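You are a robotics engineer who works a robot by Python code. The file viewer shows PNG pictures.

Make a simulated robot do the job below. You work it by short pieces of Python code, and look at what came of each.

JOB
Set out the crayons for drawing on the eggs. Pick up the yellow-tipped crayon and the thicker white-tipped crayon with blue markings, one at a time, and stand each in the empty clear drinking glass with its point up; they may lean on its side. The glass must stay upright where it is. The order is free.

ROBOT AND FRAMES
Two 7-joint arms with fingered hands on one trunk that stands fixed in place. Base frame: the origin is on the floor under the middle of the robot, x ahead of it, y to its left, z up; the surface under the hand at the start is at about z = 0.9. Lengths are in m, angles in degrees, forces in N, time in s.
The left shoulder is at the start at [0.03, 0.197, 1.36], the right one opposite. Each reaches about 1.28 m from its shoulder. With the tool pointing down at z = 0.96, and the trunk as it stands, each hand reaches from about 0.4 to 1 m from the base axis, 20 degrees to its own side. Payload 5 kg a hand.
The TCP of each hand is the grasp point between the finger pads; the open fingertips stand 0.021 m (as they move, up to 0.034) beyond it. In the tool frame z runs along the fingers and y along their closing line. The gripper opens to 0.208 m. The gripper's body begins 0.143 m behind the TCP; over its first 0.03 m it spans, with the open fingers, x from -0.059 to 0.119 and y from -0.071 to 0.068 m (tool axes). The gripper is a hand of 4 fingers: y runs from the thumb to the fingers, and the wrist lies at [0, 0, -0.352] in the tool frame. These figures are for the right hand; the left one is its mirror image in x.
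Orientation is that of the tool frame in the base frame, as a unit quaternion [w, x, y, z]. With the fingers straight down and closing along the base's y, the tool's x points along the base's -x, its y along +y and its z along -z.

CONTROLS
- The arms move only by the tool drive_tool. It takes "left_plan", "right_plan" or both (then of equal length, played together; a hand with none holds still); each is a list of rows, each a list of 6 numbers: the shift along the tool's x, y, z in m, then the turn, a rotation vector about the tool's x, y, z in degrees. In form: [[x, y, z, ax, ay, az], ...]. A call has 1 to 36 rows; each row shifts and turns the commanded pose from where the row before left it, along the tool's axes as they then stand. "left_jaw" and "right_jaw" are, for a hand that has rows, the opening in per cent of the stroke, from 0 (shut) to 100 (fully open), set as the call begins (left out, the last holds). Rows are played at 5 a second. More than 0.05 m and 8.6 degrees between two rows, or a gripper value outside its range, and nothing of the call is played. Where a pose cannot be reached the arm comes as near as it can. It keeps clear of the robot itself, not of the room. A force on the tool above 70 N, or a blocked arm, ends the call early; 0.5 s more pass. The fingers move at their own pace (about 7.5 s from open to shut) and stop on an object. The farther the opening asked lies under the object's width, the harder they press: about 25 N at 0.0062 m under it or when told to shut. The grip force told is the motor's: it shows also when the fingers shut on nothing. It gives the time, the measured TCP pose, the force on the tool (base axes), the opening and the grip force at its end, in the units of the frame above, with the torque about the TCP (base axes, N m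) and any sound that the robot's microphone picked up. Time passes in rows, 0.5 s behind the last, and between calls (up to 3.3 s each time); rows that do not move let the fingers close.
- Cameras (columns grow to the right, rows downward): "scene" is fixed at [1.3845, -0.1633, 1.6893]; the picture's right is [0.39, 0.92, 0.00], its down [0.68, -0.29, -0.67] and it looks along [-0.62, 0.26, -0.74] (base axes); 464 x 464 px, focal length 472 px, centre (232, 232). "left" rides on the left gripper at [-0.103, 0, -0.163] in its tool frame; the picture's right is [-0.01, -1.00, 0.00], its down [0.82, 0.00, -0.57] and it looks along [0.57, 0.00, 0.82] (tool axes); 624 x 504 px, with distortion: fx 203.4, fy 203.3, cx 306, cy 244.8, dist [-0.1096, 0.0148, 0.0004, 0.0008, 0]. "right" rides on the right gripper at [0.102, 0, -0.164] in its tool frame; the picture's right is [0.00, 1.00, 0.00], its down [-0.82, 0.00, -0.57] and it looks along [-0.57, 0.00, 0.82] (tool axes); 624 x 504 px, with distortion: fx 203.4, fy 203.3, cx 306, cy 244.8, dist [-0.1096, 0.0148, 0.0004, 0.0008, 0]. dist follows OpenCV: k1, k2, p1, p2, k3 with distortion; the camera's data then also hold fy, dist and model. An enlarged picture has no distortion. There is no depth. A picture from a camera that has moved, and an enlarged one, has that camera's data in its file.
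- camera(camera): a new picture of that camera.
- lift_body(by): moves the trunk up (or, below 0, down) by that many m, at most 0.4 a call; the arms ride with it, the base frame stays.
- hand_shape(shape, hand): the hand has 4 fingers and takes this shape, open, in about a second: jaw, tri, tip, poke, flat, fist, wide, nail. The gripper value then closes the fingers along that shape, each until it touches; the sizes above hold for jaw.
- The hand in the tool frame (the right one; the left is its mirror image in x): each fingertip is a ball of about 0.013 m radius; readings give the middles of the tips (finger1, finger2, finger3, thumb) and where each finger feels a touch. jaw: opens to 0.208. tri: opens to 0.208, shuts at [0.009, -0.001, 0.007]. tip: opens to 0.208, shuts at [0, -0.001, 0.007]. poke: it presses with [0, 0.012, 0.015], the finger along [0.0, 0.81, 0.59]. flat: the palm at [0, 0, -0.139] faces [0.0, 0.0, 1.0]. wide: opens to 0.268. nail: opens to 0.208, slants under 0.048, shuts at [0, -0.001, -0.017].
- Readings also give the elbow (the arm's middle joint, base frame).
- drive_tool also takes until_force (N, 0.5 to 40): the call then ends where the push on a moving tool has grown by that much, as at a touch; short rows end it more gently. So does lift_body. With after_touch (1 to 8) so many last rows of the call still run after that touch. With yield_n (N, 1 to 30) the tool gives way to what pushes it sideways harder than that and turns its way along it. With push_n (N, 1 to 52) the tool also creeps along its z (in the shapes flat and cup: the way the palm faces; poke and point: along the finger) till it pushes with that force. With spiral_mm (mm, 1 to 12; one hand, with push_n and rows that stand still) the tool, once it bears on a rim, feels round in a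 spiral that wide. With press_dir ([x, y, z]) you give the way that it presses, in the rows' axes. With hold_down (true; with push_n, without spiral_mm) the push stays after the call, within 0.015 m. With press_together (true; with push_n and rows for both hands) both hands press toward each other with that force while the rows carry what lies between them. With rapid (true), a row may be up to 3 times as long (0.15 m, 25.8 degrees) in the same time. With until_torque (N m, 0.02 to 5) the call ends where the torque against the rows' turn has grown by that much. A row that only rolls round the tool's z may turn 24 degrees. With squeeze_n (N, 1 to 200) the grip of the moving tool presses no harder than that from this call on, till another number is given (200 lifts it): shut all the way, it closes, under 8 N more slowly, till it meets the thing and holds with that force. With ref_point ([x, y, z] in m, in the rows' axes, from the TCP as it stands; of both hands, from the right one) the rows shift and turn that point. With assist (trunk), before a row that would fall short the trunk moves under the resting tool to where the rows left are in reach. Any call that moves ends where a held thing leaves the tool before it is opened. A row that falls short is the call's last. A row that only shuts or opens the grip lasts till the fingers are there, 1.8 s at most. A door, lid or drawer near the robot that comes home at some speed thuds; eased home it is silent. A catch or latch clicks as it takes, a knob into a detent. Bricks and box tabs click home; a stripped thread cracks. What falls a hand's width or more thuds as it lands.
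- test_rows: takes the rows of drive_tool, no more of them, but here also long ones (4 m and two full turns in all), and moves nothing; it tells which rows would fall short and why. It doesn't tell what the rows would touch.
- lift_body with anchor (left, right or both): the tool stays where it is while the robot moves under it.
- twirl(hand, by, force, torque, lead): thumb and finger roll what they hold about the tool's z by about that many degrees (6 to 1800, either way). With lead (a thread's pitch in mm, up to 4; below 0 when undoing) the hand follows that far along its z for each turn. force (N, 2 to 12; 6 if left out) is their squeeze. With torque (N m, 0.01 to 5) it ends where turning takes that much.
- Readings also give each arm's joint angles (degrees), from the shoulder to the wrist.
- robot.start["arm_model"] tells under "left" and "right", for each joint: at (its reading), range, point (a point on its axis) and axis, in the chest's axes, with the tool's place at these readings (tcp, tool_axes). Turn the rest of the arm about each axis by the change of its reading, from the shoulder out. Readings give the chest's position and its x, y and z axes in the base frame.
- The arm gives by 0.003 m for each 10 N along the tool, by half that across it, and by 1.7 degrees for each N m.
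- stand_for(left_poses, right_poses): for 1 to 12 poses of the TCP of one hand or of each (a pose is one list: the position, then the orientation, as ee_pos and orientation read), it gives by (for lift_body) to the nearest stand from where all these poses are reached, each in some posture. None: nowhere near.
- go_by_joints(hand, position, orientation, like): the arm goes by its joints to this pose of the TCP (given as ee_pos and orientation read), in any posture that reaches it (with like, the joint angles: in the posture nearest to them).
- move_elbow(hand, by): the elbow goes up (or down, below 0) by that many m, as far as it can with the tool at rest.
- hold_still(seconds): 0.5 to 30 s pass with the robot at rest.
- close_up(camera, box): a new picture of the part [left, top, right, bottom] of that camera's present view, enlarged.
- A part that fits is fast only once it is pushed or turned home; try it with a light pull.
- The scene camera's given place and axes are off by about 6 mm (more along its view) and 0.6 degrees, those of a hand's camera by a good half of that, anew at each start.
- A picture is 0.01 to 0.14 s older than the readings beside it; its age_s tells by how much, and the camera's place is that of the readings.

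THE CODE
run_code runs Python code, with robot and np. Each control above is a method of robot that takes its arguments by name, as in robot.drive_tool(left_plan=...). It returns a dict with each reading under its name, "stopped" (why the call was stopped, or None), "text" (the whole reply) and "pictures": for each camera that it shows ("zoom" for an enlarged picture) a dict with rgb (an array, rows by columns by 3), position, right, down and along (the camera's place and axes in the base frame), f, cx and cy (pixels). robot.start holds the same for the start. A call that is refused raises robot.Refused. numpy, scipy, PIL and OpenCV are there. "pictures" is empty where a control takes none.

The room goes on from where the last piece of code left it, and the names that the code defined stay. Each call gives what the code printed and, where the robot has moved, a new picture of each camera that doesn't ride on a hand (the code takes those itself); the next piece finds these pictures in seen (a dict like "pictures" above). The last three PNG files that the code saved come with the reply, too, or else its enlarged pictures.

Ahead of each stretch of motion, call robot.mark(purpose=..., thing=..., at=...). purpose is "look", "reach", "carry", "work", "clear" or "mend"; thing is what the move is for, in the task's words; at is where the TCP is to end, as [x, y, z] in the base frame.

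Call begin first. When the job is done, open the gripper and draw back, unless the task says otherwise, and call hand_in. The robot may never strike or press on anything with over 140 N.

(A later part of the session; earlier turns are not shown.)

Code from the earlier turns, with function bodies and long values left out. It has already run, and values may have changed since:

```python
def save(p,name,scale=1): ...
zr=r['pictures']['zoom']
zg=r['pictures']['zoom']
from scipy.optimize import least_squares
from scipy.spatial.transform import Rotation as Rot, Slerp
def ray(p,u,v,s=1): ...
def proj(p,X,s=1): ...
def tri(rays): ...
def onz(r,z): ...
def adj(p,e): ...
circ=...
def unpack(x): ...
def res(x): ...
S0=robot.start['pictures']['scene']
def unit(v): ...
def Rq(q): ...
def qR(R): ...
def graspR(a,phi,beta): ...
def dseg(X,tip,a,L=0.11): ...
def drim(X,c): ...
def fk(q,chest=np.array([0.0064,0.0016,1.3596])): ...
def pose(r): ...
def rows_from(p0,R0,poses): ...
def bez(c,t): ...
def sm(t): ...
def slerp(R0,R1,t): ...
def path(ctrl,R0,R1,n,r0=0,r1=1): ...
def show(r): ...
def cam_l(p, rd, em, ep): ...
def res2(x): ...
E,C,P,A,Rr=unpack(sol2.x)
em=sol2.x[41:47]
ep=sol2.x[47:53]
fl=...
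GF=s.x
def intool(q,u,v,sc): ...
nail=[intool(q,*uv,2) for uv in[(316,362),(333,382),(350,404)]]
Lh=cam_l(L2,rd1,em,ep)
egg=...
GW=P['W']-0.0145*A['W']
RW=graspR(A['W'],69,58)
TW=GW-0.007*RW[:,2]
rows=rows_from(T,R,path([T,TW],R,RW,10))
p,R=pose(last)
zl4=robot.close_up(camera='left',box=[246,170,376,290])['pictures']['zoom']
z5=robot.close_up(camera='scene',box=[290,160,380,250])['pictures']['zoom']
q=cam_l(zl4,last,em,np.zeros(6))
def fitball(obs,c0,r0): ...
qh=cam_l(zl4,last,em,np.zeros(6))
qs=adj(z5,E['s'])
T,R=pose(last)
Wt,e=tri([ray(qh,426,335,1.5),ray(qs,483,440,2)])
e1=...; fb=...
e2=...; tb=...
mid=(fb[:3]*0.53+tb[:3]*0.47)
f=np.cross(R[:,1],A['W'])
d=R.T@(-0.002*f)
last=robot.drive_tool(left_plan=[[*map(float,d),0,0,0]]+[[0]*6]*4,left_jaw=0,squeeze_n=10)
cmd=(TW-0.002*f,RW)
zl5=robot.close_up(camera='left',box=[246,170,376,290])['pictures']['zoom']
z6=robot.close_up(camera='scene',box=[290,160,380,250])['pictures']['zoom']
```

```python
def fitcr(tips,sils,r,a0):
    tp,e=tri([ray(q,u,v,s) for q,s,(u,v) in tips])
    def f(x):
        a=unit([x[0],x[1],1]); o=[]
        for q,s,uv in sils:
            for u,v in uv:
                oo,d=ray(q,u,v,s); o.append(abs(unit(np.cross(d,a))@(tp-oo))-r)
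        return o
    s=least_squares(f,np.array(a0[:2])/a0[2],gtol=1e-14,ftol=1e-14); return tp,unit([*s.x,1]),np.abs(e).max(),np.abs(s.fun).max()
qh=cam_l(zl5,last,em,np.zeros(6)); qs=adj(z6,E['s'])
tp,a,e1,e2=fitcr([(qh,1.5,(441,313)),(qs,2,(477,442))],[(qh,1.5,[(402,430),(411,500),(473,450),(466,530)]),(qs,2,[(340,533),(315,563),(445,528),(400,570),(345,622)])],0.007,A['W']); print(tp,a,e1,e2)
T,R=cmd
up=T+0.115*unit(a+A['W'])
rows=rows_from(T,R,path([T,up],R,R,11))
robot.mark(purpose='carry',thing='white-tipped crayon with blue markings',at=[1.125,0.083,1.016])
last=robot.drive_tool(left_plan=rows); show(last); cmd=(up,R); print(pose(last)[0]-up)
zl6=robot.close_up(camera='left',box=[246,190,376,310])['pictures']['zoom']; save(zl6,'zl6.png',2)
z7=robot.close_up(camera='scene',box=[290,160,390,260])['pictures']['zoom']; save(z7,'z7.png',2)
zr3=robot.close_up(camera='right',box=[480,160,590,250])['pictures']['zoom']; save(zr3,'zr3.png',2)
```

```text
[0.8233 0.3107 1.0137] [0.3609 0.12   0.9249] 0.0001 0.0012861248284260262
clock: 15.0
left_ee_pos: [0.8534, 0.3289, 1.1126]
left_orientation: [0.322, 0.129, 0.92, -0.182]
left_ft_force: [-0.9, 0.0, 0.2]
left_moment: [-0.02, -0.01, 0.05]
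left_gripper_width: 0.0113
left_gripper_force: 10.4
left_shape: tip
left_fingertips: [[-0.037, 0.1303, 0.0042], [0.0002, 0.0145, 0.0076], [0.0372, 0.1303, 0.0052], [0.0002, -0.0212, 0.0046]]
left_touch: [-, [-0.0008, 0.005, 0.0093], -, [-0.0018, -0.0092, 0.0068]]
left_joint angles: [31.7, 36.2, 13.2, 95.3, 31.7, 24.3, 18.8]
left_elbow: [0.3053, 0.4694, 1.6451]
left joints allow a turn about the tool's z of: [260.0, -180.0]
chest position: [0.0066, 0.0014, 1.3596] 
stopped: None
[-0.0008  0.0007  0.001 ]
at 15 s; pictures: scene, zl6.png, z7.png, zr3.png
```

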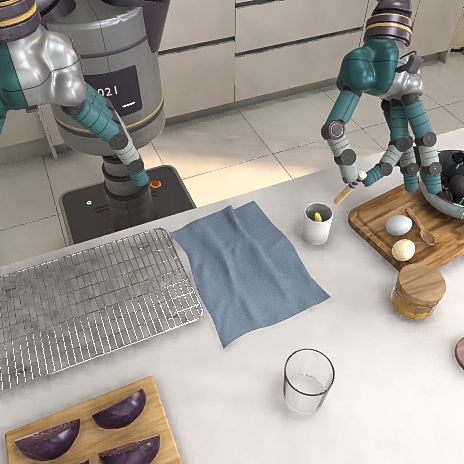

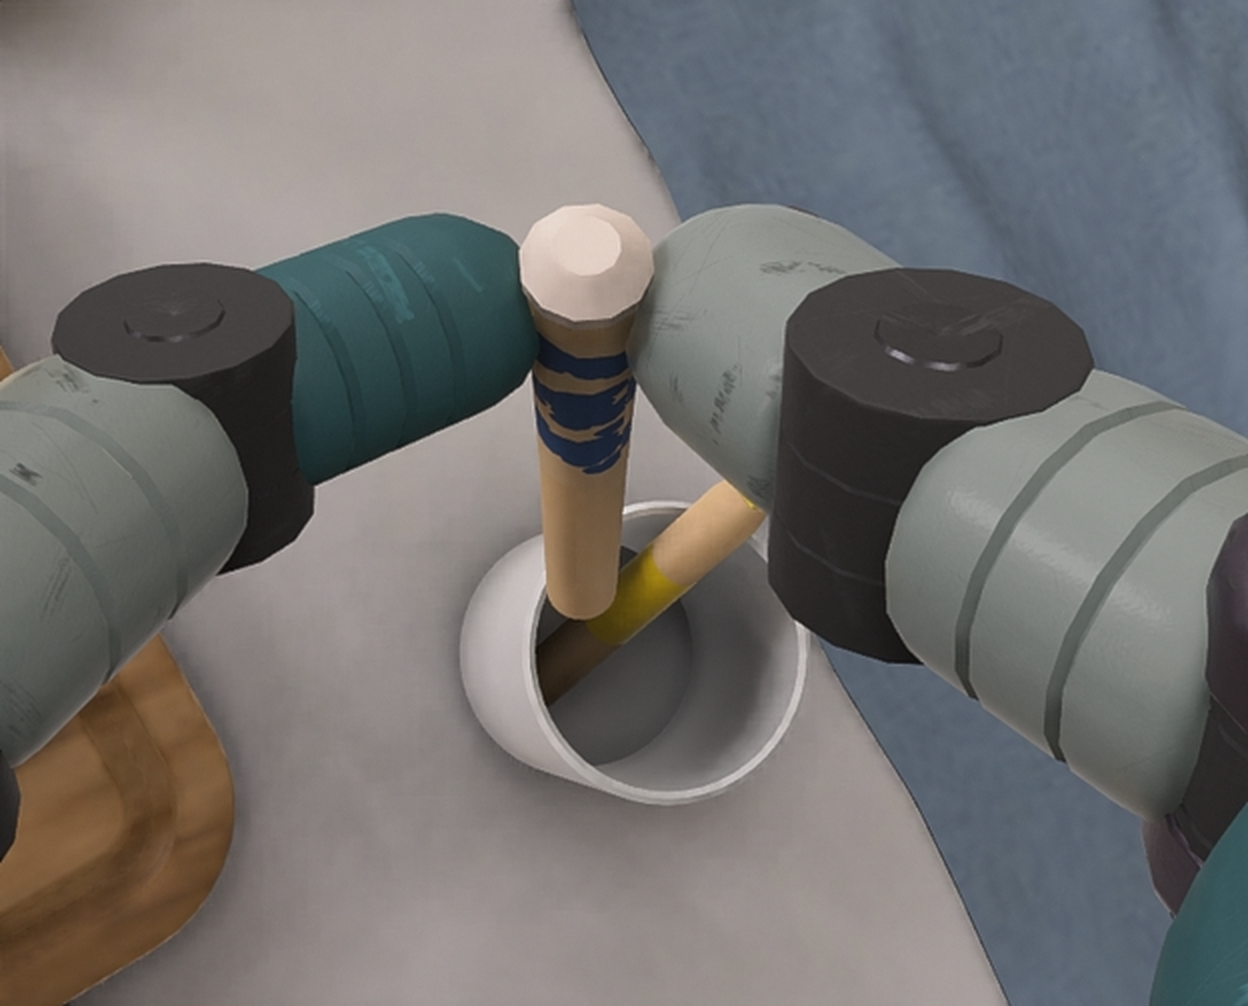

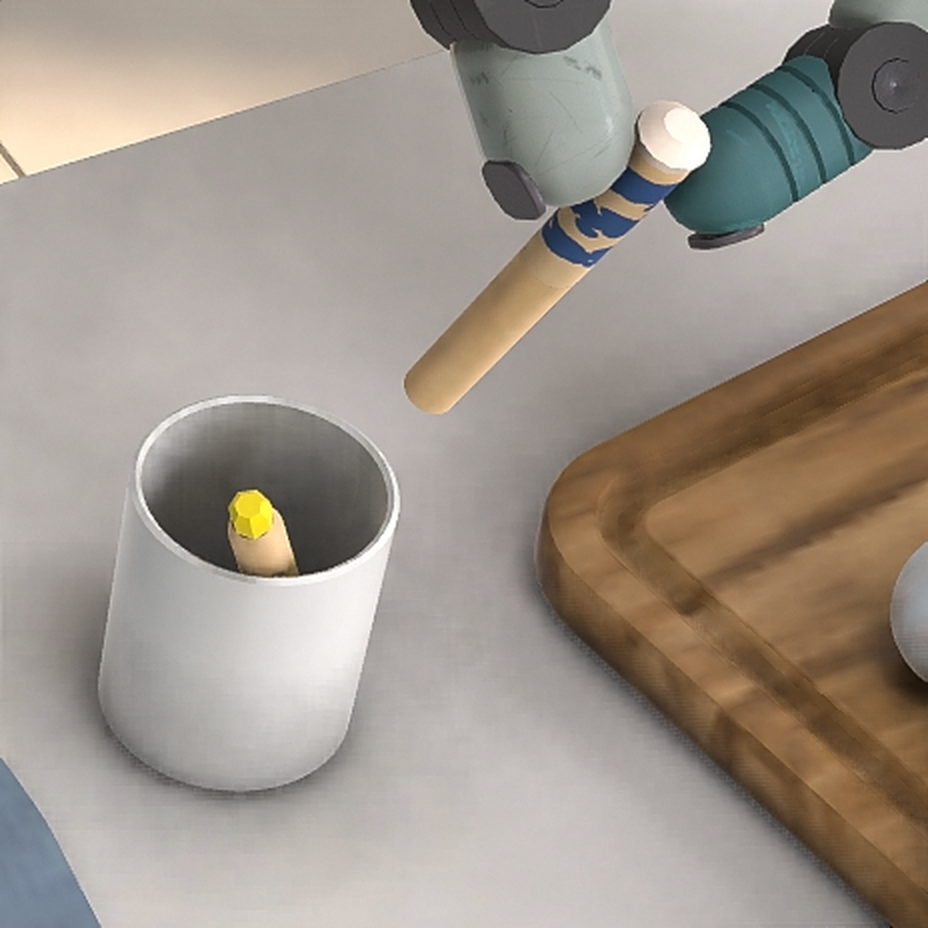

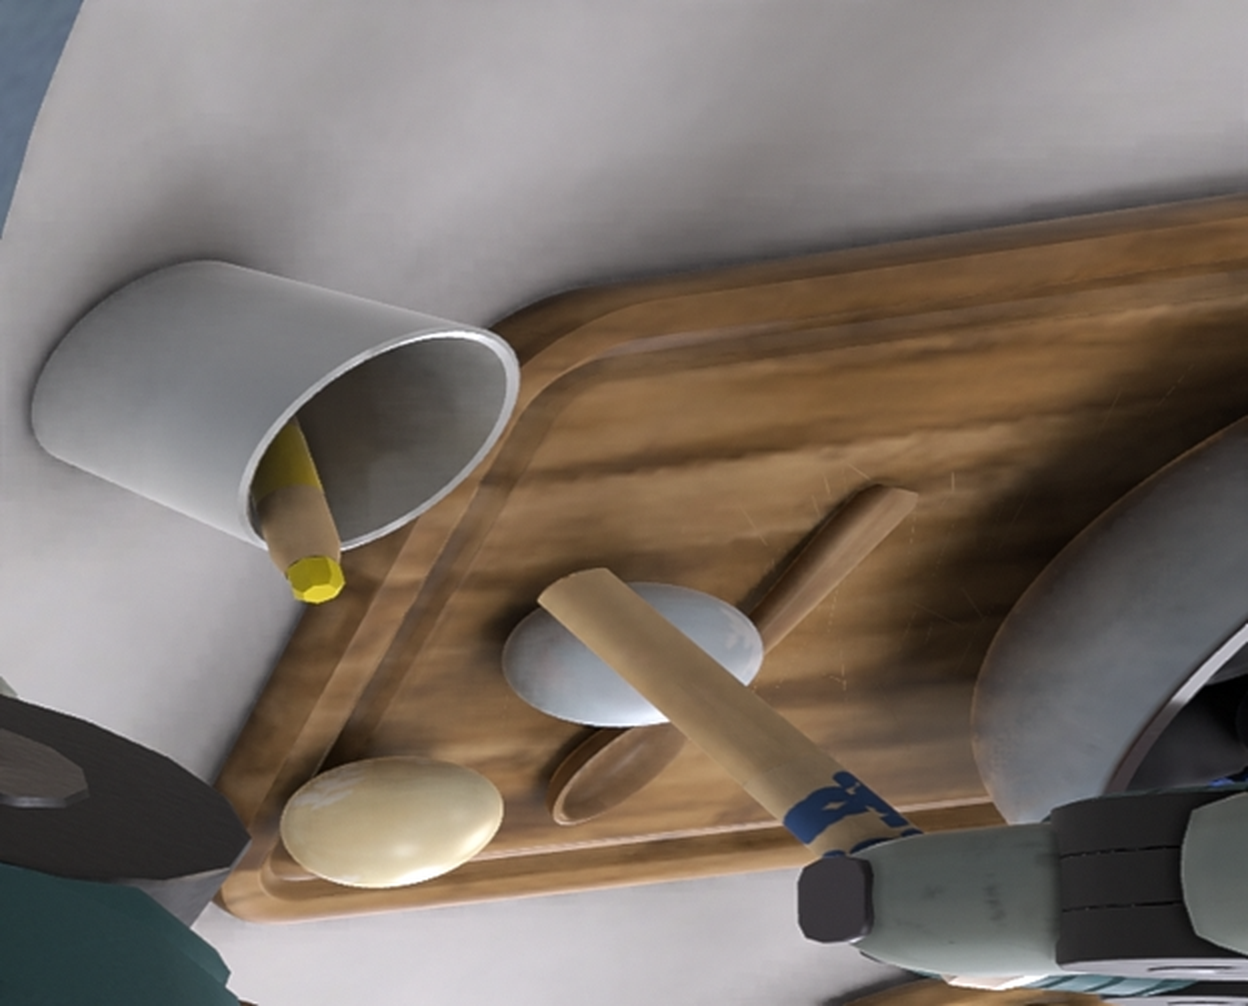

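```python
rd2=last
qh=cam_l(zl6,last,em,np.zeros(6)); qs=adj(z7,E['s'])
def cam_r(p):
    q=dict(p)
    for k in('position','right','down','along'): q[k]=zr[k]
    return adj(q,E['r'])
qr=cam_r(zr3); print(zr3['position']-zr['position'])
tp,e=tri([ray(qh,589,246,2),ray(qs,686,123,2)]); print(tp,e)
bt,e=tri([ray(qh,581,585,2),ray(qs,431,387,2),ray(qr,573,587,2)]); print(bt,e,np.linalg.norm(tp-bt),unit(tp-bt))
T,R=pose(last); T=(T+cmd[0])/2
tp_t,bt_t=R.T@(tp-T),R.T@(bt-T); a_t=unit(tp_t-bt_t); print(tp_t,bt_t,a_t)
# yellow's new place
Yt,Ya,e1,e2=fitcr([(qs,2,(248,507)),(qr,2,(321,594))],[(qh,2,[(540,645),(620,572),(690,507),(550,702),(625,642),(745,541)]),(qs,2,[(229,535),(239,570),(286,528),(298,568)]),(qr,2,[(252,492),(266,545),(299,422),(322,487),(338,535)])],0.0062,A['Y']); print('Y',Yt,Ya,e1,e2, Yt-0.112*Ya)
def placeR(a_t,az,lean):
    h=np.array([np.cos(np.radians(az)),np.sin(np.radians(az)),0]); y=np.array([-h[1],h[0],0]); a=h*np.sin(np.radians(lean))+np.array([0,0,1.])*np.cos(np.radians(lean))
    yt=unit(np.array([0,1.,0])-a_t*a_t[1])
    return np.c_[np.cross(y,a),y,a]@np.c_[np.cross(yt,a_t),yt,a_t].T,h,a
Gc=np.array([1.1148,0.0848,0.9115])
RP,h,aP=placeR(a_t,-10,12); print(RP[:,2],np.degrees(np.arccos(-RP[2,2])))
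Bfin=Gc-0.006*h+[0,0,0.0015]; TP=Bfin-RP@bt_t; preP=TP+[0,0,0.102]
print(TP,preP,[drim(TP+RP@v,C['gr'])-rr for v,rr in (([0,.0145,.0076],.013),([0,.028,.009],.013),([0,-.021,.005],.016),([0,-.031,.005],.016),([0,-0.0331,0.0229],0.003),([0,0.031,0.0215],0.003))])
rows=rows_from(T,R,path([T,(T+preP)/2+[0.02,0.01,0.03],preP],R,RP,18))
print(robot.test_rows(left_plan=rows+rows_from(preP,RP,[(TP,RP)]))['text'])
```

```text
[-0.0002 -0.0001 -0.0004]
[0.8651 0.3241 1.1211] [array([-0.0005, -0.0004,  0.0001]), array([ 0.0005,  0.0004, -0.0001])]
[0.8235 0.3115 1.0165] [array([-0.001 , -0.0003,  0.0001]), array([ 0.0005,  0.0005, -0.    ]), array([ 0.0005, -0.0002, -0.0001])] 0.11332419117062133 [0.3672 0.111  0.9235]
[-0.0149 -0.0023  0.0015] [ 0.0821 -0.002   0.06  ] [-0.8561 -0.0024 -0.5169]
Y [0.8298 0.2627 1.0056] [ 0.2774 -0.4219  0.8631] 0.0005 0.0011735743967378103 [0.7987 0.31   0.9089]
[ 0.7186 -0.128  -0.6836] 46.87810159817668
[1.1214 0.086  1.014 ] [1.1214 0.086  1.116 ] [np.float64(0.011575325947213043), np.float64(0.003612398334756647), np.float64(0.00952194312798198), np.float64(0.004300557327176036), np.float64(0.0032149298362575502), np.float64(0.004103285968432117)]
every row is in reach
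left fingertips at the last pose, as now bent (base frame): [[1.172, 0.209, 1.037], [1.13, 0.1, 1.008], [1.122, 0.218, 0.983], [1.121, 0.064, 1.01]]
at 15 s; pictures: scene
```

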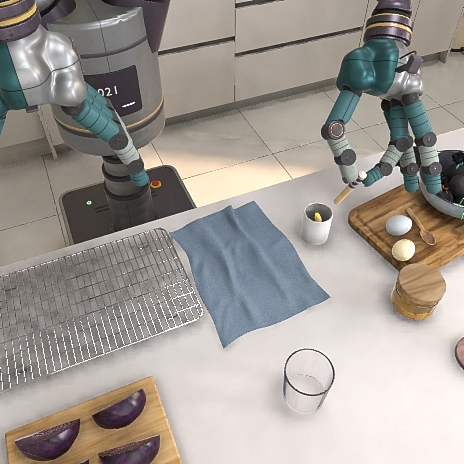

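```python
robot.mark(purpose='carry',thing='white-tipped crayon with blue markings',at=[float(v) for v in TP])
last=robot.drive_tool(left_plan=rows); show(last); cmd=(preP,RP); p,R=pose(last); print(p-preP,np.degrees(Rot.from_matrix(R@RP.T).as_rotvec()))
zl7=robot.close_up(camera='left',box=[246,190,376,310])['pictures']['zoom']; save(zl7,'zl7.png',2)
z8=robot.close_up(camera='scene',box=[250,300,380,430])['pictures']['zoom']; save(z8,'z8.png',2)
```

```text
clock: 19.8
left_ee_pos: [1.1215, 0.0866, 1.1165]
left_orientation: [0.396, 0.08, 0.914, -0.035]
left_ft_force: [0.2, 0.5, -0.1]
left_moment: [-0.02, 0.0, -0.02]
left_gripper_width: 0.01
left_gripper_force: 9.9
left_shape: tip
left_fingertips: [[-0.0367, 0.126, 0.0051], [0.0006, 0.016, 0.0084], [0.0363, 0.1263, 0.0059], [-0.0001, -0.0213, 0.0051]]
left_touch: [-, [-0.0014, 0.0058, 0.0087], -, [-0.001, -0.0095, 0.0077]]
left_joint angles: [-17.1, 64.5, -26.6, 61.7, 31.2, 12.7, 58.6]
left_elbow: [0.4615, 0.1464, 1.5611]
left joints allow a turn about the tool's z of: [300.0, -140.0]
chest position: [0.0067, -0.0001, 1.3591] 
stopped: None
[0.0001 0.0006 0.0005] [ 0.1043  0.0065 -0.049 ]
at 20 s; pictures: scene, zl7.png, z8.png
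```

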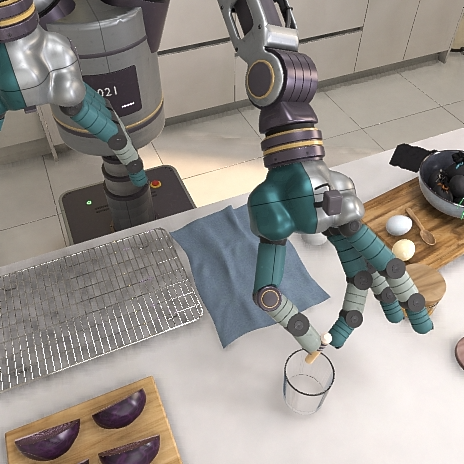

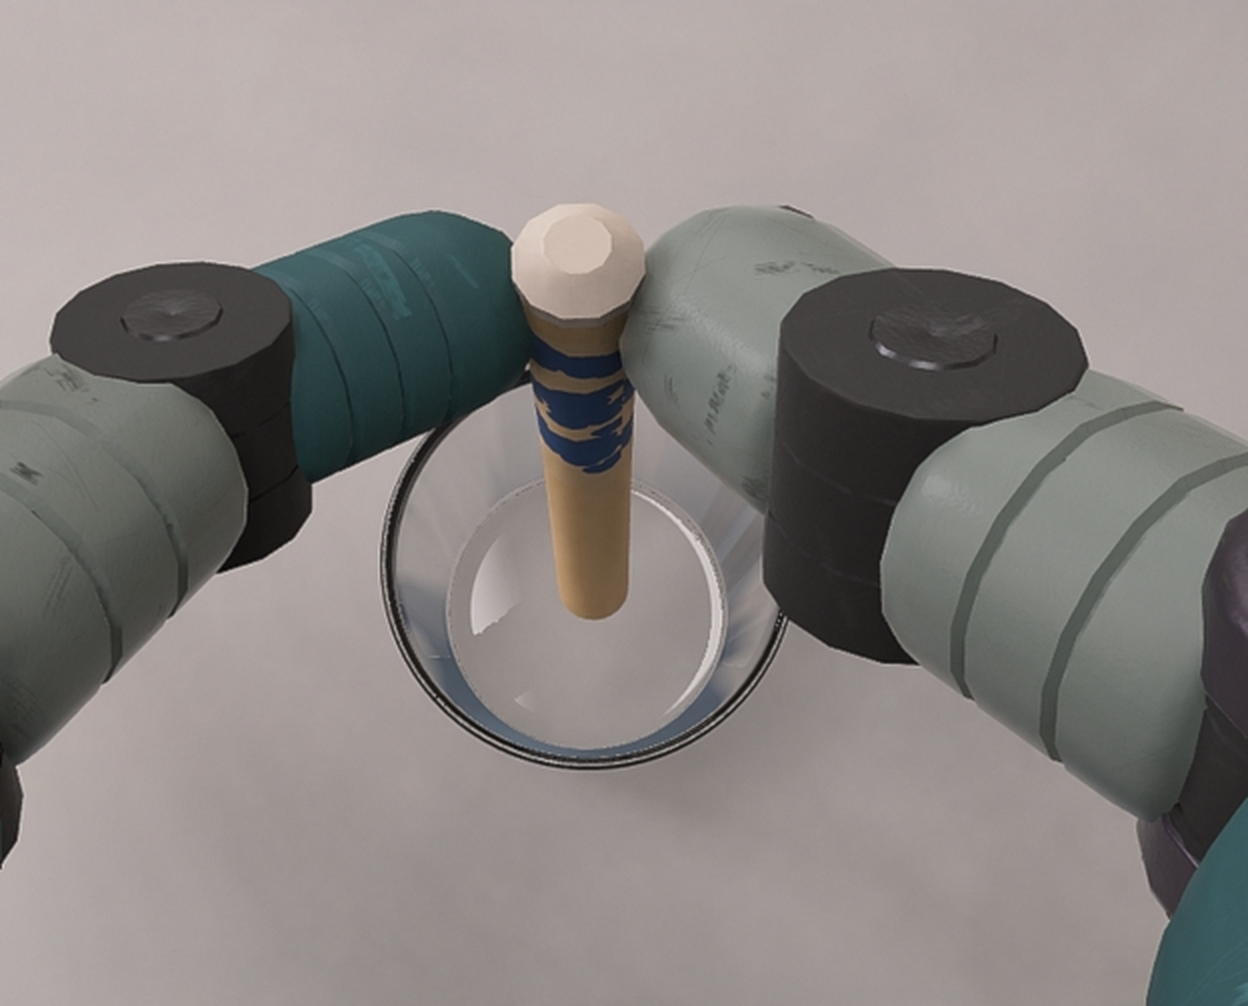

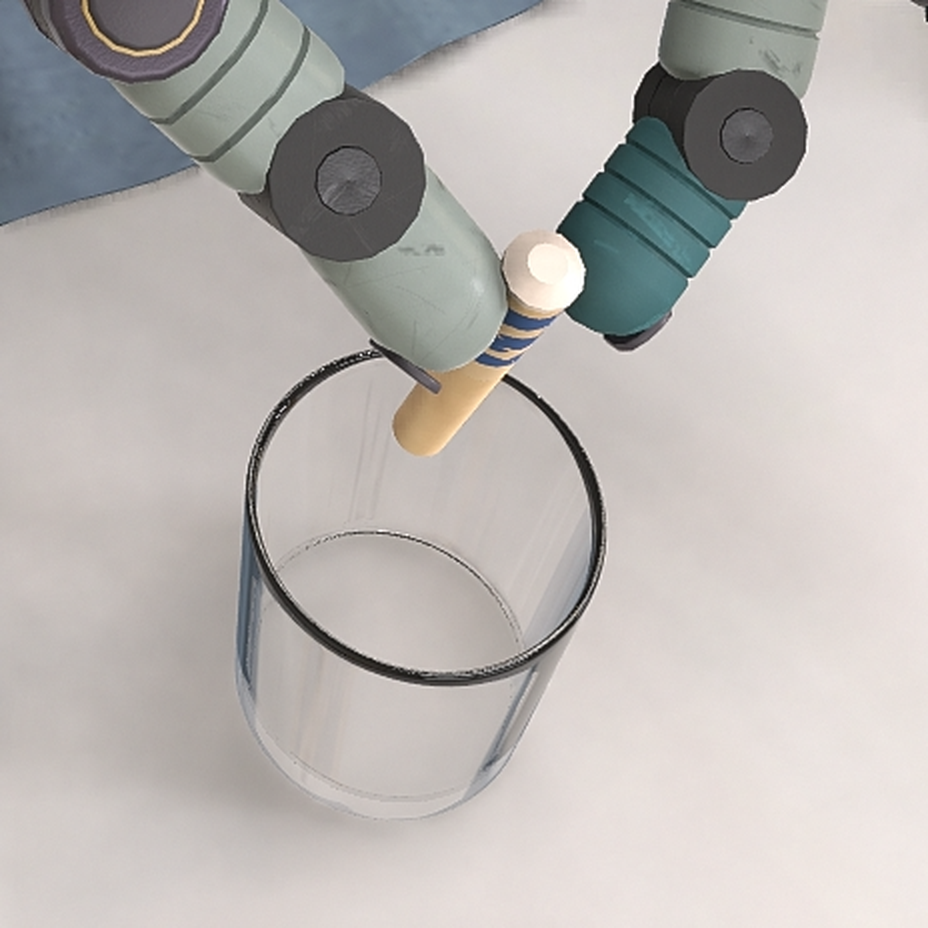

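```python
qh=cam_l(zl7,last,em,np.zeros(6)); qs=adj(z8,E['s'])
tp,e=tri([ray(qh,578,245,2),ray(qs,548,264,2)]); print(tp,e)
bt,e=tri([ray(qh,593,587,2),ray(qs,420,429,2)]); print(bt,e,np.linalg.norm(tp-bt),unit(tp-bt))
def fitcirc(obs,c0):
    s=least_squares(lambda c:[np.linalg.norm(onz(ray(q,u,v,sc),c[2])[:2]-c[:2])-c[3] for q,sc,uv in obs for u,v in uv],c0,gtol=1e-14); return s.x,np.abs(s.fun).max()
gr,e=fitcirc([(qh,2,[(380,560),(395,485),(430,428),(395,640),(450,720),(520,760),(590,770),(670,752),(740,700),(785,625)]),(adj(zg,E['s']),2,circ['gr'][0][3])],C['gr']); print(gr,e)
gf,e=fitcirc([(qh,2,[(447,610),(465,545),(520,492),(680,512),(727,610),(700,695),(590,750),(490,712)]),fl[1]],GF); print(gf,e)
T,R=pose(last); print(T+R@tp_t,T+R@bt_t)
```

```text
[1.1317 0.0824 1.1277] [array([0., 0., 0.]), array([-0., -0., -0.])]
[1.1081 0.0836 1.0186] [array([0., 0., 0.]), array([-0., -0., -0.])] 0.11171518731074576 [ 0.2117 -0.0108  0.9773]
[1.1169 0.0828 0.9975 0.0394] 0.0007315763758119279
[1.1166 0.0827 0.9175 0.0327] 0.0008502583826008048
[1.1322 0.0824 1.1264] [1.109  0.0867 1.0155]
at 20 s; pictures: none, as the robot has not moved
```

```python
T,R=cmd
steps=[0.005]*18+[0.004,0.003,0.002,0.0015,0.0015,0.001]
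zs=np.cumsum(steps); off=np.array([0.0005,-0.0005,0])
ps=[(T+off*z/zs[-1]-[0,0,z],R) for z in zs]
robot.mark(purpose='carry',thing='white-tipped crayon with blue markings',at=[float(v) for v in ps[-1][0]])
last=robot.drive_tool(left_plan=rows_from(T,R,ps),until_force=2); show(last); print(ps[-1][0]); cmd=ps[-1]
zl8=robot.close_up(camera='left',box=[236,180,386,310])['pictures']['zoom']; save(zl8,'zl8.png',1.5)
z9=robot.close_up(camera='scene',box=[250,300,380,430])['pictures']['zoom']; save(z9,'z9.png',2)
zr4=robot.close_up(camera='right',box=[365,255,435,320])['pictures']['zoom']; save(zr4,'zr4.png',1.5)
```

```text
clock: 25.4
left_ee_pos: [1.1214, 0.0853, 1.0163]
left_orientation: [0.395, 0.08, 0.914, -0.035]
left_ft_force: [-0.3, 0.2, 2.4]
left_moment: [-0.01, -0.02, 0.0]
left_gripper_width: 0.011
left_gripper_force: 10.1
left_shape: tip
left_fingertips: [[-0.0369, 0.1242, 0.006], [-0.0004, 0.0157, 0.0076], [0.0372, 0.1236, 0.0058], [0.0003, -0.0221, 0.0054]]
left_touch: [-, [-0.0018, 0.0062, 0.0088], -, [-0.0013, -0.0093, 0.0068]]
left_joint angles: [-11.5, 70.7, -20.0, 59.8, 31.0, 6.3, 54.5]
left_elbow: [0.4883, 0.1656, 1.5027]
left joints allow a turn about the tool's z of: [310.0, -150.0]
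chest position: [0.0068, -0.0002, 1.3591]
stopped in row 24 (left hand): the force on the tool changed by as much as was asked; the commanded pose now lies on the row's line, as far along as the tool got 
stopped: stopped in row 24 (left hand): the force on the tool changed by as much as was asked; the commanded pose now lies on the row's line, as far along as the tool got
[1.1219 0.0855 1.013 ]
at 25 s; pictures: scene, zl8.png, z9.png, zr4.png
```

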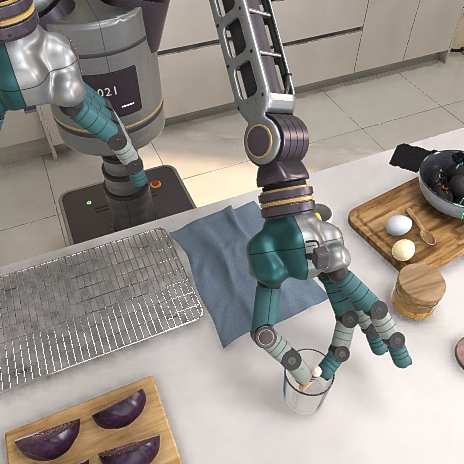

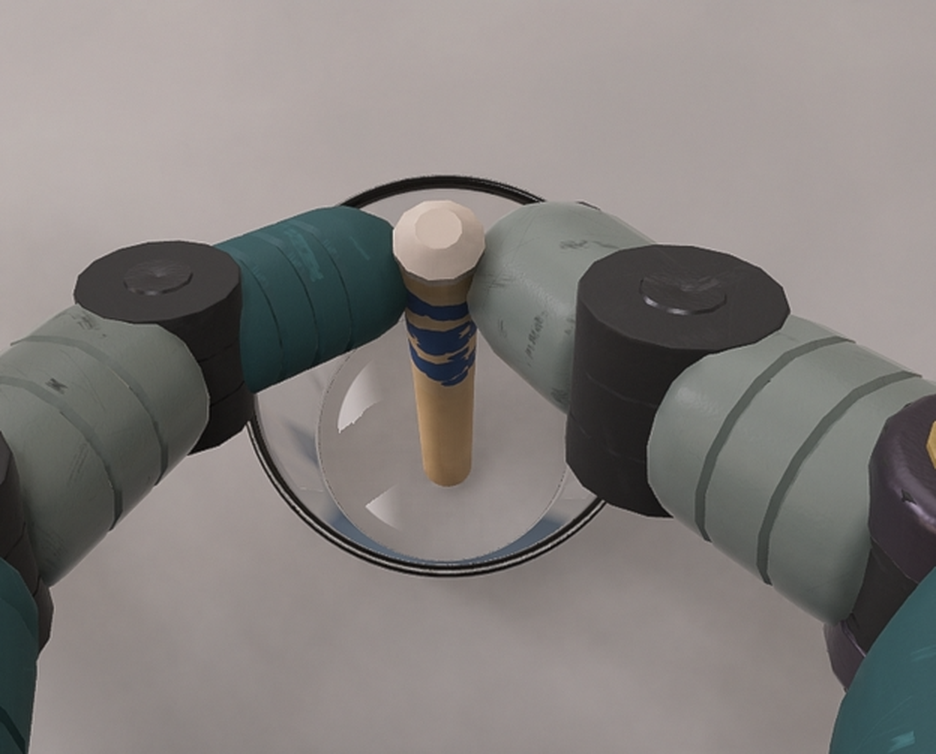

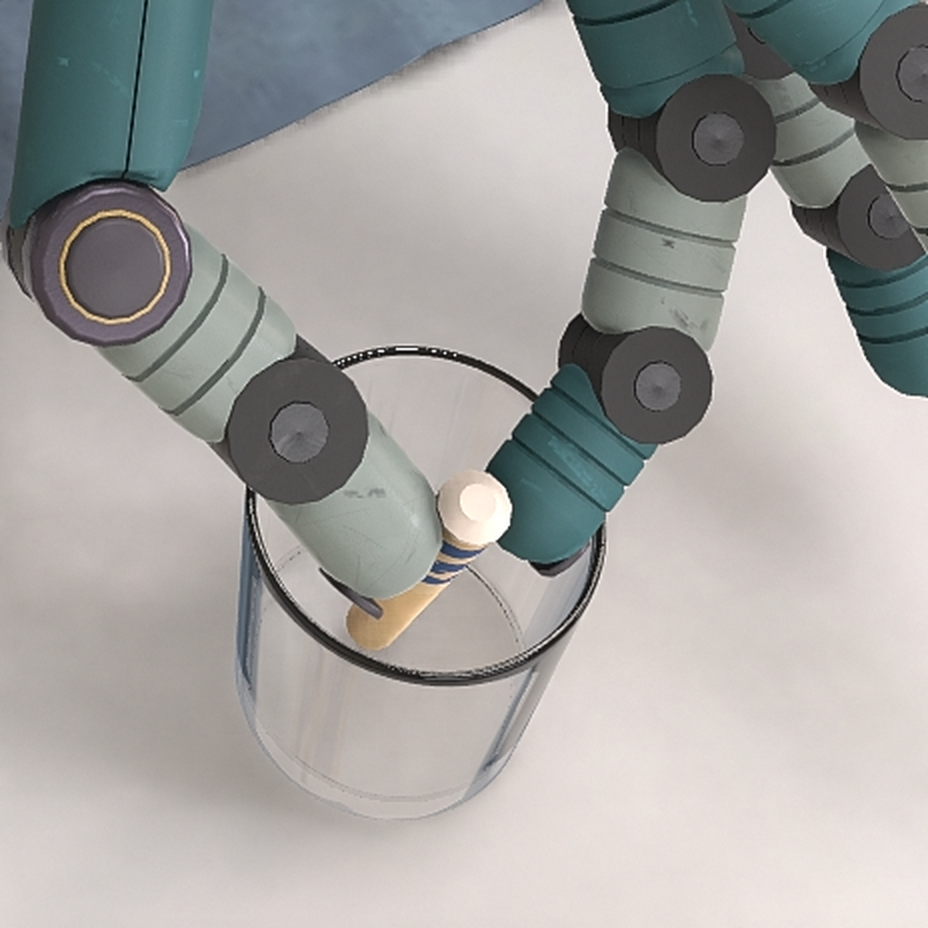

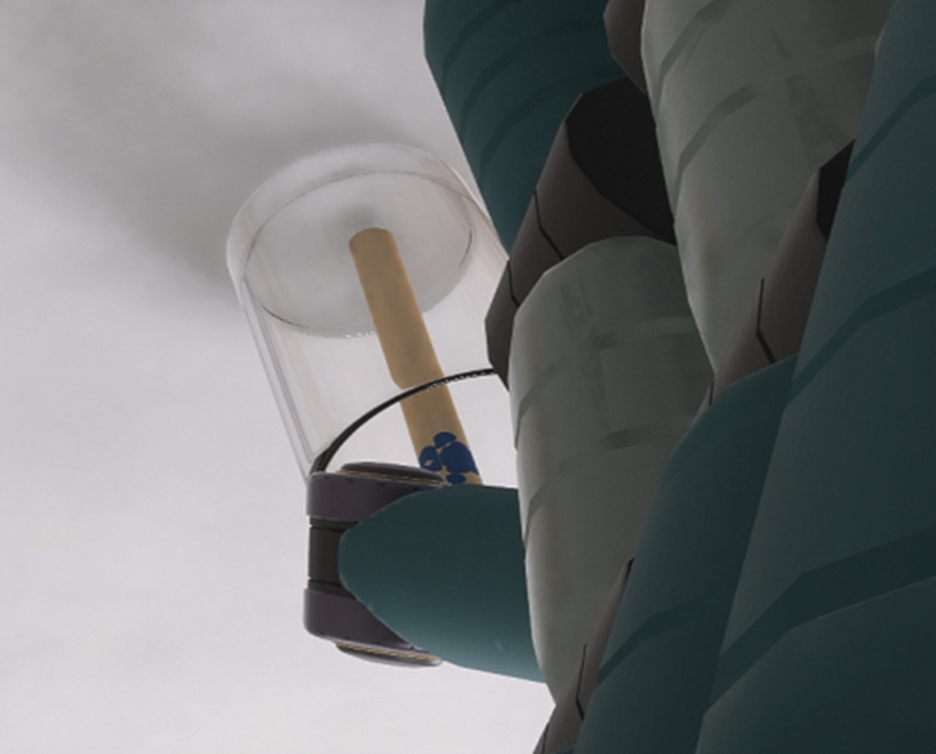

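```python
rd3=last
robot.mark(purpose='clear',thing='white-tipped crayon with blue markings',at=last['left_ee_pos'])
last=robot.drive_tool(left_plan=[[0]*6]*2,left_jaw=13); show(last)
zl9=robot.close_up(camera='left',box=[236,170,386,300])['pictures']['zoom']; save(zl9,'zl9.png',1.5)
z10=robot.close_up(camera='scene',box=[250,300,380,430])['pictures']['zoom']; save(z10,'z10.png',2)
```

```text
clock: 27.1
left_ee_pos: [1.1214, 0.0852, 1.016]
left_orientation: [0.395, 0.08, 0.914, -0.035]
left_ft_force: [0.6, 0.8, 0.2]
left_mean force: [0.13, 0.05, 0.33]
left_moment: [-0.04, 0.02, 0.01]
left_gripper_width: 0.0281
left_gripper_force: 0.1
left_shape: tip
left_fingertips: [[-0.0375, 0.1593, -0.0147], [0.0001, 0.0261, 0.0077], [0.0377, 0.1585, -0.0147], [-0.0005, -0.0286, 0.0046]]
left_joint angles: [-11.5, 70.7, -20.1, 59.8, 31.0, 6.3, 54.5]
left_elbow: [0.4872, 0.1624, 1.4981]
left joints allow a turn about the tool's z of: [310.0, -150.0]
chest position: [0.0069, -0.0002, 1.3591] 
stopped: None
at 27 s; pictures: scene, zl9.png, z10.png
```

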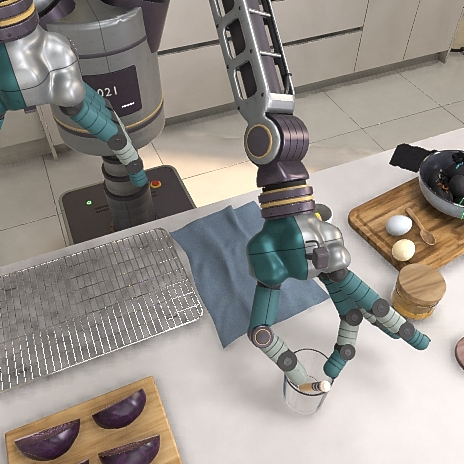

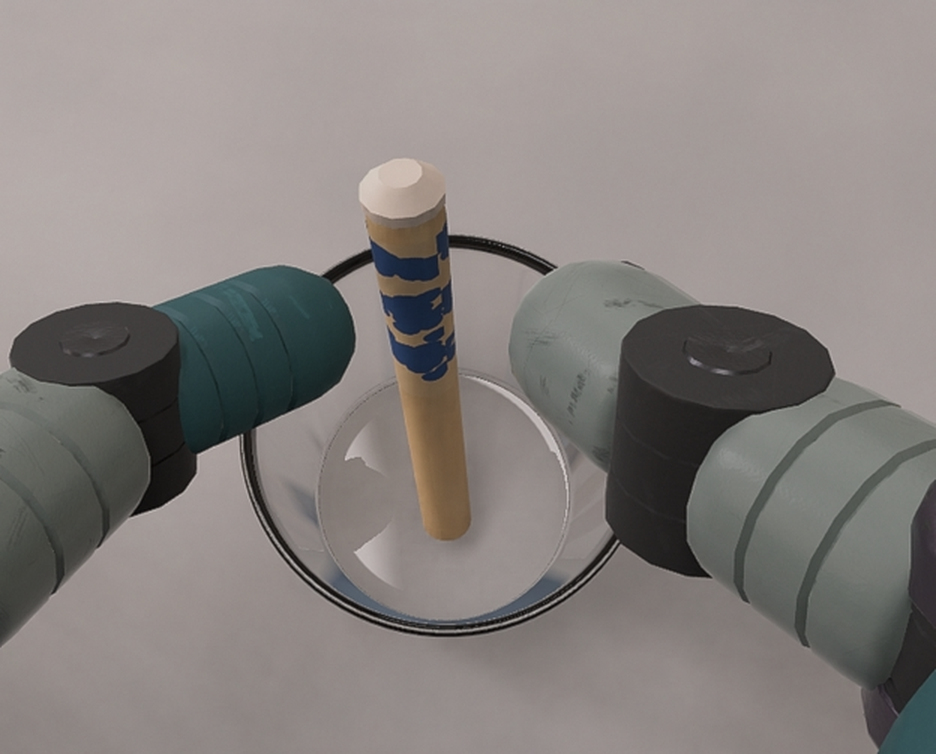

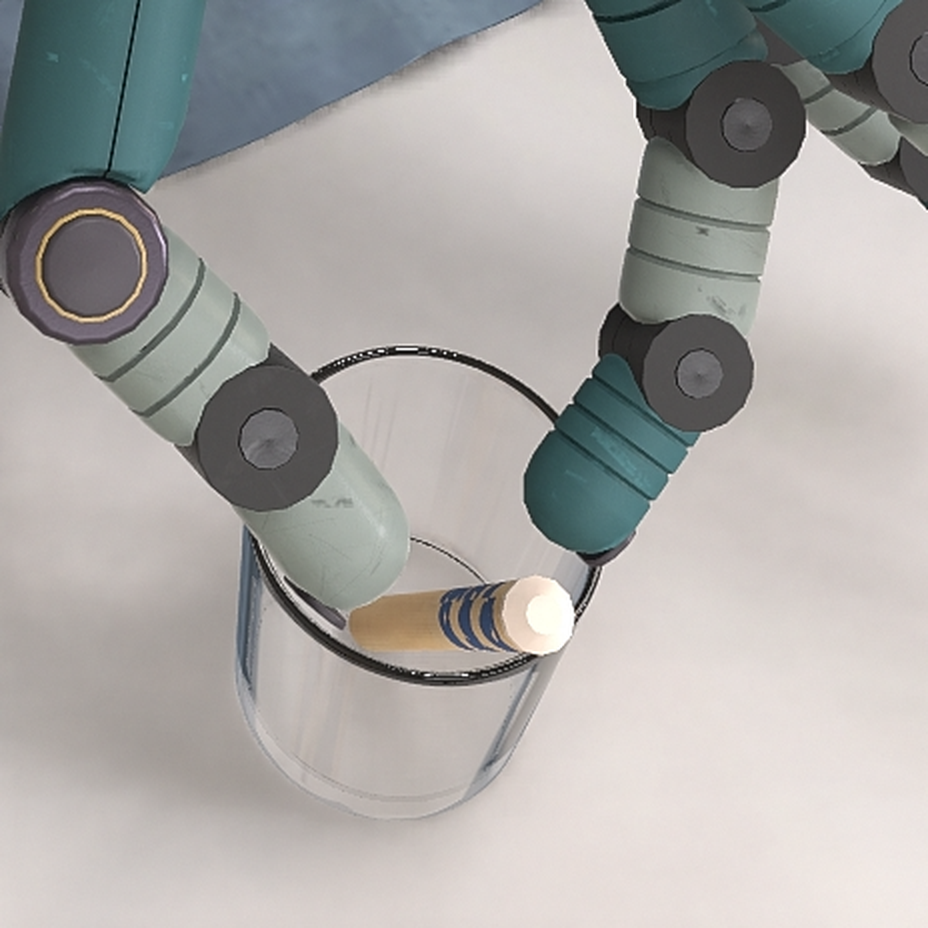

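```python
rd4=last
qh=cam_l(zl9,last,em,np.zeros(6)); qs=adj(z10,E['s'])
Wt2,e=tri([ray(qh,400,173,1.5),ray(qs,547,614,2)]); Wb2,e2=tri([ray(qh,446,517,1.5),ray(qs,371,625,2)]); print(Wt2,Wb2,np.linalg.norm(Wt2-Wb2),np.abs(e).max(),np.abs(e2).max())
gr2,e=fitcirc([(qh,1.5,[(240,450),(255,520),(300,585),(370,626),(440,637),(520,622),(580,588),(618,548),(470,234),(520,248),(350,256)]),(adj(zg,E['s']),2,circ['gr'][0][3])],C['gr']); print(gr2,e)
jar,e=tri([ray(adj(S0,E['s']),421,283),ray(Lh,315,152,1.5)]); print('jar',jar,np.linalg.norm(onz(ray(Lh,362,155,1.5),jar[2])-jar))
egg2=tri([ray(adj(S0,E['s']),403,250),ray(Lh,303,272,1.5)])[0]
nailpts=[n+[dx,0,0] for n in nail for dx in(-0.006,0,0.006)]
for sg in (0.014,0.017):
 for phi in (10,20,30,40,55,70):
  for beta in (58,):
    Rg=graspR(Ya,phi,beta); G=Yt-sg*Ya; Tg=G-0.0075*Rg[:,2]+0.002*Rg[:,1]
    idle=[Tg+Rg@v for v in([0.037,0.16,-0.015],[-0.037,0.16,-0.015],[0.037,0.125,0.006],[-0.037,0.125,0.006])]
    th=min(drim(Tg+Rg@[0,-d,0.005],C['gr'])-0.0155 for d in np.linspace(0.02,0.029,5))
    fi=min(drim(Tg+Rg@[0,d,0.008],C['gr'])-0.013 for d in np.linspace(0.014,0.026,5))
    nl=min(drim(Tg+Rg@(n+[0,dy,0]),C['gr']) for n in nailpts for dy in (0.002,0.006,0.01))
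    print(sg,phi,beta,'thumb %.4f finger %.4f nail %.4f'%(th,fi,nl),'egg %.3f'%(min(np.linalg.norm(i-g) for i in idle for g in(egg,egg2))-0.04),'jar %.3f'%(min(np.linalg.norm((i-jar)[:2]) for i in idle)-0.06),'z %.3f'%min(i[2] for i in idle),Rg[:,2])
```

```text
[1.1556 0.0859 1.0209] [1.1089 0.0842 0.9206] 0.1106163436622783 0.0003 0.0004
[1.1157 0.0843 0.9938 0.0394] 0.0009790409199894254
jar [1.0379 0.3709 0.9743] 0.042356828234908626
0.014 10 58 thumb 0.3017 finger 0.2709 nail 0.3125 egg 0.046 jar 0.012 z 0.948 [-0.1039 -0.5318 -0.8405]
0.014 20 58 thumb 0.3000 finger 0.2742 nail 0.3081 egg 0.025 jar 0.016 z 0.960 [ 0.0533 -0.4895 -0.8704]
0.014 30 58 thumb 0.2977 finger 0.2783 nail 0.3034 egg 0.018 jar 0.012 z 0.973 [ 0.2066 -0.418  -0.8847]
0.014 40 58 thumb 0.2950 finger 0.2830 nail 0.2987 egg 0.029 jar 0.018 z 0.986 [ 0.3467 -0.3199 -0.8817]
0.014 55 58 thumb 0.2905 finger 0.2900 nail 0.2923 egg 0.046 jar 0.049 z 1.004 [ 0.5146 -0.1371 -0.8464]
0.014 70 58 thumb 0.2848 finger 0.2939 nail 0.2862 egg 0.061 jar 0.086 z 1.017 [ 0.6204  0.0648 -0.7816]
0.017 10 58 thumb 0.3030 finger 0.2724 nail 0.3139 egg 0.044 jar 0.012 z 0.945 [-0.1039 -0.5318 -0.8405]
0.017 20 58 thumb 0.3013 finger 0.2757 nail 0.3095 egg 0.023 jar 0.017 z 0.958 [ 0.0533 -0.4895 -0.8704]
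0.017 30 58 thumb 0.2990 finger 0.2798 nail 0.3048 egg 0.015 jar 0.012 z 0.971 [ 0.2066 -0.418  -0.8847]
0.017 40 58 thumb 0.2964 finger 0.2844 nail 0.3002 egg 0.027 jar 0.018 z 0.984 [ 0.3467 -0.3199 -0.8817]
0.017 55 58 thumb 0.2919 finger 0.2914 nail 0.2938 egg 0.044 jar 0.050 z 1.001 [ 0.5146 -0.1371 -0.8464]
0.017 70 58 thumb 0.2862 finger 0.2953 nail 0.2877 egg 0.059 jar 0.086 z 1.014 [ 0.6204  0.0648 -0.7816]
at 27 s; pictures: none, as the robot has not moved
```

```python
for sg in (0.014,0.017):
 for phi in (10,20,30,40,55,70):
  for beta in (58,68):
    Rg=graspR(Ya,phi,beta); G=Yt-sg*Ya; Tg=G-0.0075*Rg[:,2]+0.002*Rg[:,1]
    idle=[Tg+Rg@v for v in([0.037,0.16,-0.015],[-0.037,0.16,-0.015],[0.037,0.125,0.006],[-0.037,0.125,0.006])]
    th=min(drim(Tg+Rg@[0,-d,0.005],C['cr'])-0.0155 for d in np.linspace(0.02,0.029,5))
    fi=min(drim(Tg+Rg@[0,d,0.008],C['cr'])-0.013 for d in np.linspace(0.014,0.026,5))
    nl=min(drim(Tg+Rg@(n+[0,dy,0]),C['cr']) for n in nailpts for dy in (0.002,0.006,0.01))
    print(sg,phi,beta,'thumb %.4f finger %.4f nail %.4f'%(th,fi,nl),'egg %.3f'%(min(np.linalg.norm(i-g) for i in idle for g in(egg,egg2))-0.04),'jar %.3f'%(min(np.linalg.norm((i-jar)[:2]) for i in idle)-0.056),'z %.3f'%min(i[2] for i in idle),Rg[:,2])
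```

```text
0.014 10 58 thumb 0.0118 finger 0.0083 nail 0.0097 egg 0.046 jar 0.016 z 0.948 [-0.1039 -0.5318 -0.8405]
0.014 10 68 thumb 0.0117 finger 0.0084 nail 0.0098 egg 0.045 jar 0.017 z 0.943 [-0.0568 -0.6678 -0.7422]
0.014 20 58 thumb 0.0096 finger 0.0086 nail 0.0068 egg 0.025 jar 0.020 z 0.960 [ 0.0533 -0.4895 -0.8704]
0.014 20 68 thumb 0.0095 finger 0.0087 nail 0.0079 egg 0.022 jar 0.021 z 0.955 [ 0.1151 -0.6216 -0.7748]
0.014 30 58 thumb 0.0076 finger 0.0090 nail 0.0055 egg 0.018 jar 0.016 z 0.973 [ 0.2066 -0.418  -0.8847]
0.014 30 68 thumb 0.0074 finger 0.0091 nail 0.0077 egg 0.012 jar 0.016 z 0.968 [ 0.2827 -0.5434 -0.7905]
0.014 40 58 thumb 0.0058 finger 0.0096 nail 0.0063 egg 0.029 jar 0.022 z 0.986 [ 0.3467 -0.3199 -0.8817]
0.014 40 68 thumb 0.0055 finger 0.0096 nail 0.0090 egg 0.022 jar 0.025 z 0.981 [ 0.4358 -0.4362 -0.7873]
0.014 55 58 thumb 0.0042 finger 0.0107 nail 0.0093 egg 0.046 jar 0.053 z 1.004 [ 0.5146 -0.1371 -0.8464]
0.014 55 68 thumb 0.0038 finger 0.0108 nail 0.0118 egg 0.043 jar 0.059 z 0.998 [ 0.6195 -0.2363 -0.7486]
0.014 70 58 thumb 0.0036 finger 0.0121 nail 0.0121 egg 0.061 jar 0.090 z 1.017 [ 0.6204  0.0648 -0.7816]
0.014 70 68 thumb 0.0032 finger 0.0122 nail 0.0144 egg 0.055 jar 0.094 z 1.012 [ 0.735  -0.0155 -0.6778]
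0.017 10 58 thumb 0.0098 finger 0.0055 nail 0.0080 egg 0.044 jar 0.016 z 0.945 [-0.1039 -0.5318 -0.8405]
0.017 10 68 thumb 0.0097 finger 0.0056 nail 0.0074 egg 0.043 jar 0.018 z 0.940 [-0.0568 -0.6678 -0.7422]
0.017 20 58 thumb 0.0074 finger 0.0058 nail 0.0045 egg 0.023 jar 0.021 z 0.958 [ 0.0533 -0.4895 -0.8704]
0.017 20 68 thumb 0.0072 finger 0.0059 nail 0.0050 egg 0.020 jar 0.022 z 0.952 [ 0.1151 -0.6216 -0.7748]
0.017 30 58 thumb 0.0051 finger 0.0062 nail 0.0026 egg 0.015 jar 0.016 z 0.971 [ 0.2066 -0.418  -0.8847]
0.017 30 68 thumb 0.0049 finger 0.0063 nail 0.0050 egg 0.009 jar 0.016 z 0.965 [ 0.2827 -0.5434 -0.7905]
0.017 40 58 thumb 0.0030 finger 0.0068 nail 0.0044 egg 0.027 jar 0.022 z 0.984 [ 0.3467 -0.3199 -0.8817]
0.017 40 68 thumb 0.0028 finger 0.0068 nail 0.0070 egg 0.020 jar 0.026 z 0.978 [ 0.4358 -0.4362 -0.7873]
0.017 55 58 thumb 0.0012 finger 0.0080 nail 0.0083 egg 0.044 jar 0.054 z 1.001 [ 0.5146 -0.1371 -0.8464]
0.017 55 68 thumb 0.0009 finger 0.0080 nail 0.0105 egg 0.040 jar 0.060 z 0.996 [ 0.6195 -0.2363 -0.7486]
0.017 70 58 thumb 0.0006 finger 0.0095 nail 0.0113 egg 0.059 jar 0.090 z 1.014 [ 0.6204  0.0648 -0.7816]
0.017 70 68 thumb 0.0002 finger 0.0096 nail 0.0133 egg 0.053 jar 0.095 z 1.010 [ 0.735  -0.0155 -0.6778]
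at 27 s; pictures: none, as the robot has not moved
```

```python
RY=graspR(Ya,41,64); TY=Yt-0.015*Ya-0.0075*RY[:,2]+0.0015*RY[:,1]
backY=unit(Ya-RY[:,2]); preY=TY+0.045*backY
T,R=pose(last); T=np.array([1.1216,0.0853,1.0152])
ps=path([T,T+[-0.025,0.003,0.09],preY+0.06*backY,preY],R,RY,22,0.15,0.95)
rows=rows_from(T,R,ps); print(np.abs(rows).max(0),preY)
print('jar clr',min(max(np.linalg.norm((p+Rp@v-jar)[:2])-0.045,(p+Rp@v)[2]-0.976)-0.013 for p,Rp in ps for v in([0.037,0.16,-0.015],[-0.037,0.16,-0.015])))
t=robot.test_rows(left_plan=rows+rows_from(preY,RY,[(TY,RY),(TY+0.12*Ya,RY)]))['text']; print(t)
if t.startswith('every row'):
    robot.mark(purpose='reach',thing='yellow-tipped crayon',at=[float(v) for v in TY])
    last=robot.drive_tool(left_plan=rows); show(last); cmd=(preY,RY); p,R=pose(last); print(p-preY,np.degrees(Rot.from_matrix(R@RY.T).as_rotvec()))
    zl10=robot.close_up(camera='left',box=[256,190,366,290])['pictures']['zoom']; save(zl10,'zl10.png',2)
    z11=robot.close_up(camera='scene',box=[275,160,365,250])['pictures']['zoom']; save(z11,'z11.png',2)
```

```text
[0.0258 0.0078 0.0259 1.8655 0.9151 2.7647] [0.82   0.2717 1.0438]
jar clr 0.05598891716653462
every row is in reach
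left fingertips at the last pose, as now bent (base frame): [[0.988, 0.308, 1.148], [0.879, 0.236, 1.097], [0.951, 0.356, 1.106], [0.837, 0.202, 1.095]]
clock: 32.7
left_ee_pos: [0.8197, 0.2707, 1.0428]
left_orientation: [0.283, 0.404, 0.866, -0.087]
left_ft_force: [0.1, -0.5, -0.8]
left_moment: [-0.02, -0.03, -0.04]
left_gripper_width: 0.0281
left_gripper_force: 0.0
left_shape: tip
left_fingertips: [[-0.0374, 0.1646, -0.0202], [0.0001, 0.0261, 0.0077], [0.0368, 0.1644, -0.02], [-0.0005, -0.0286, 0.0046]]
left_joint angles: [28.2, 39.9, 14.6, 98.0, 7.4, 20.6, 10.1]
left_elbow: [0.3324, 0.4566, 1.6268]
left joints allow a turn about the tool's z of: [240.0, -200.0]
chest position: [0.0067, 0.001, 1.3587] 
stopped: None
[-0.0003 -0.001  -0.001 ] [-0.1499 -0.1343  0.3392]
at 33 s; pictures: scene, zl10.png, z11.png
```

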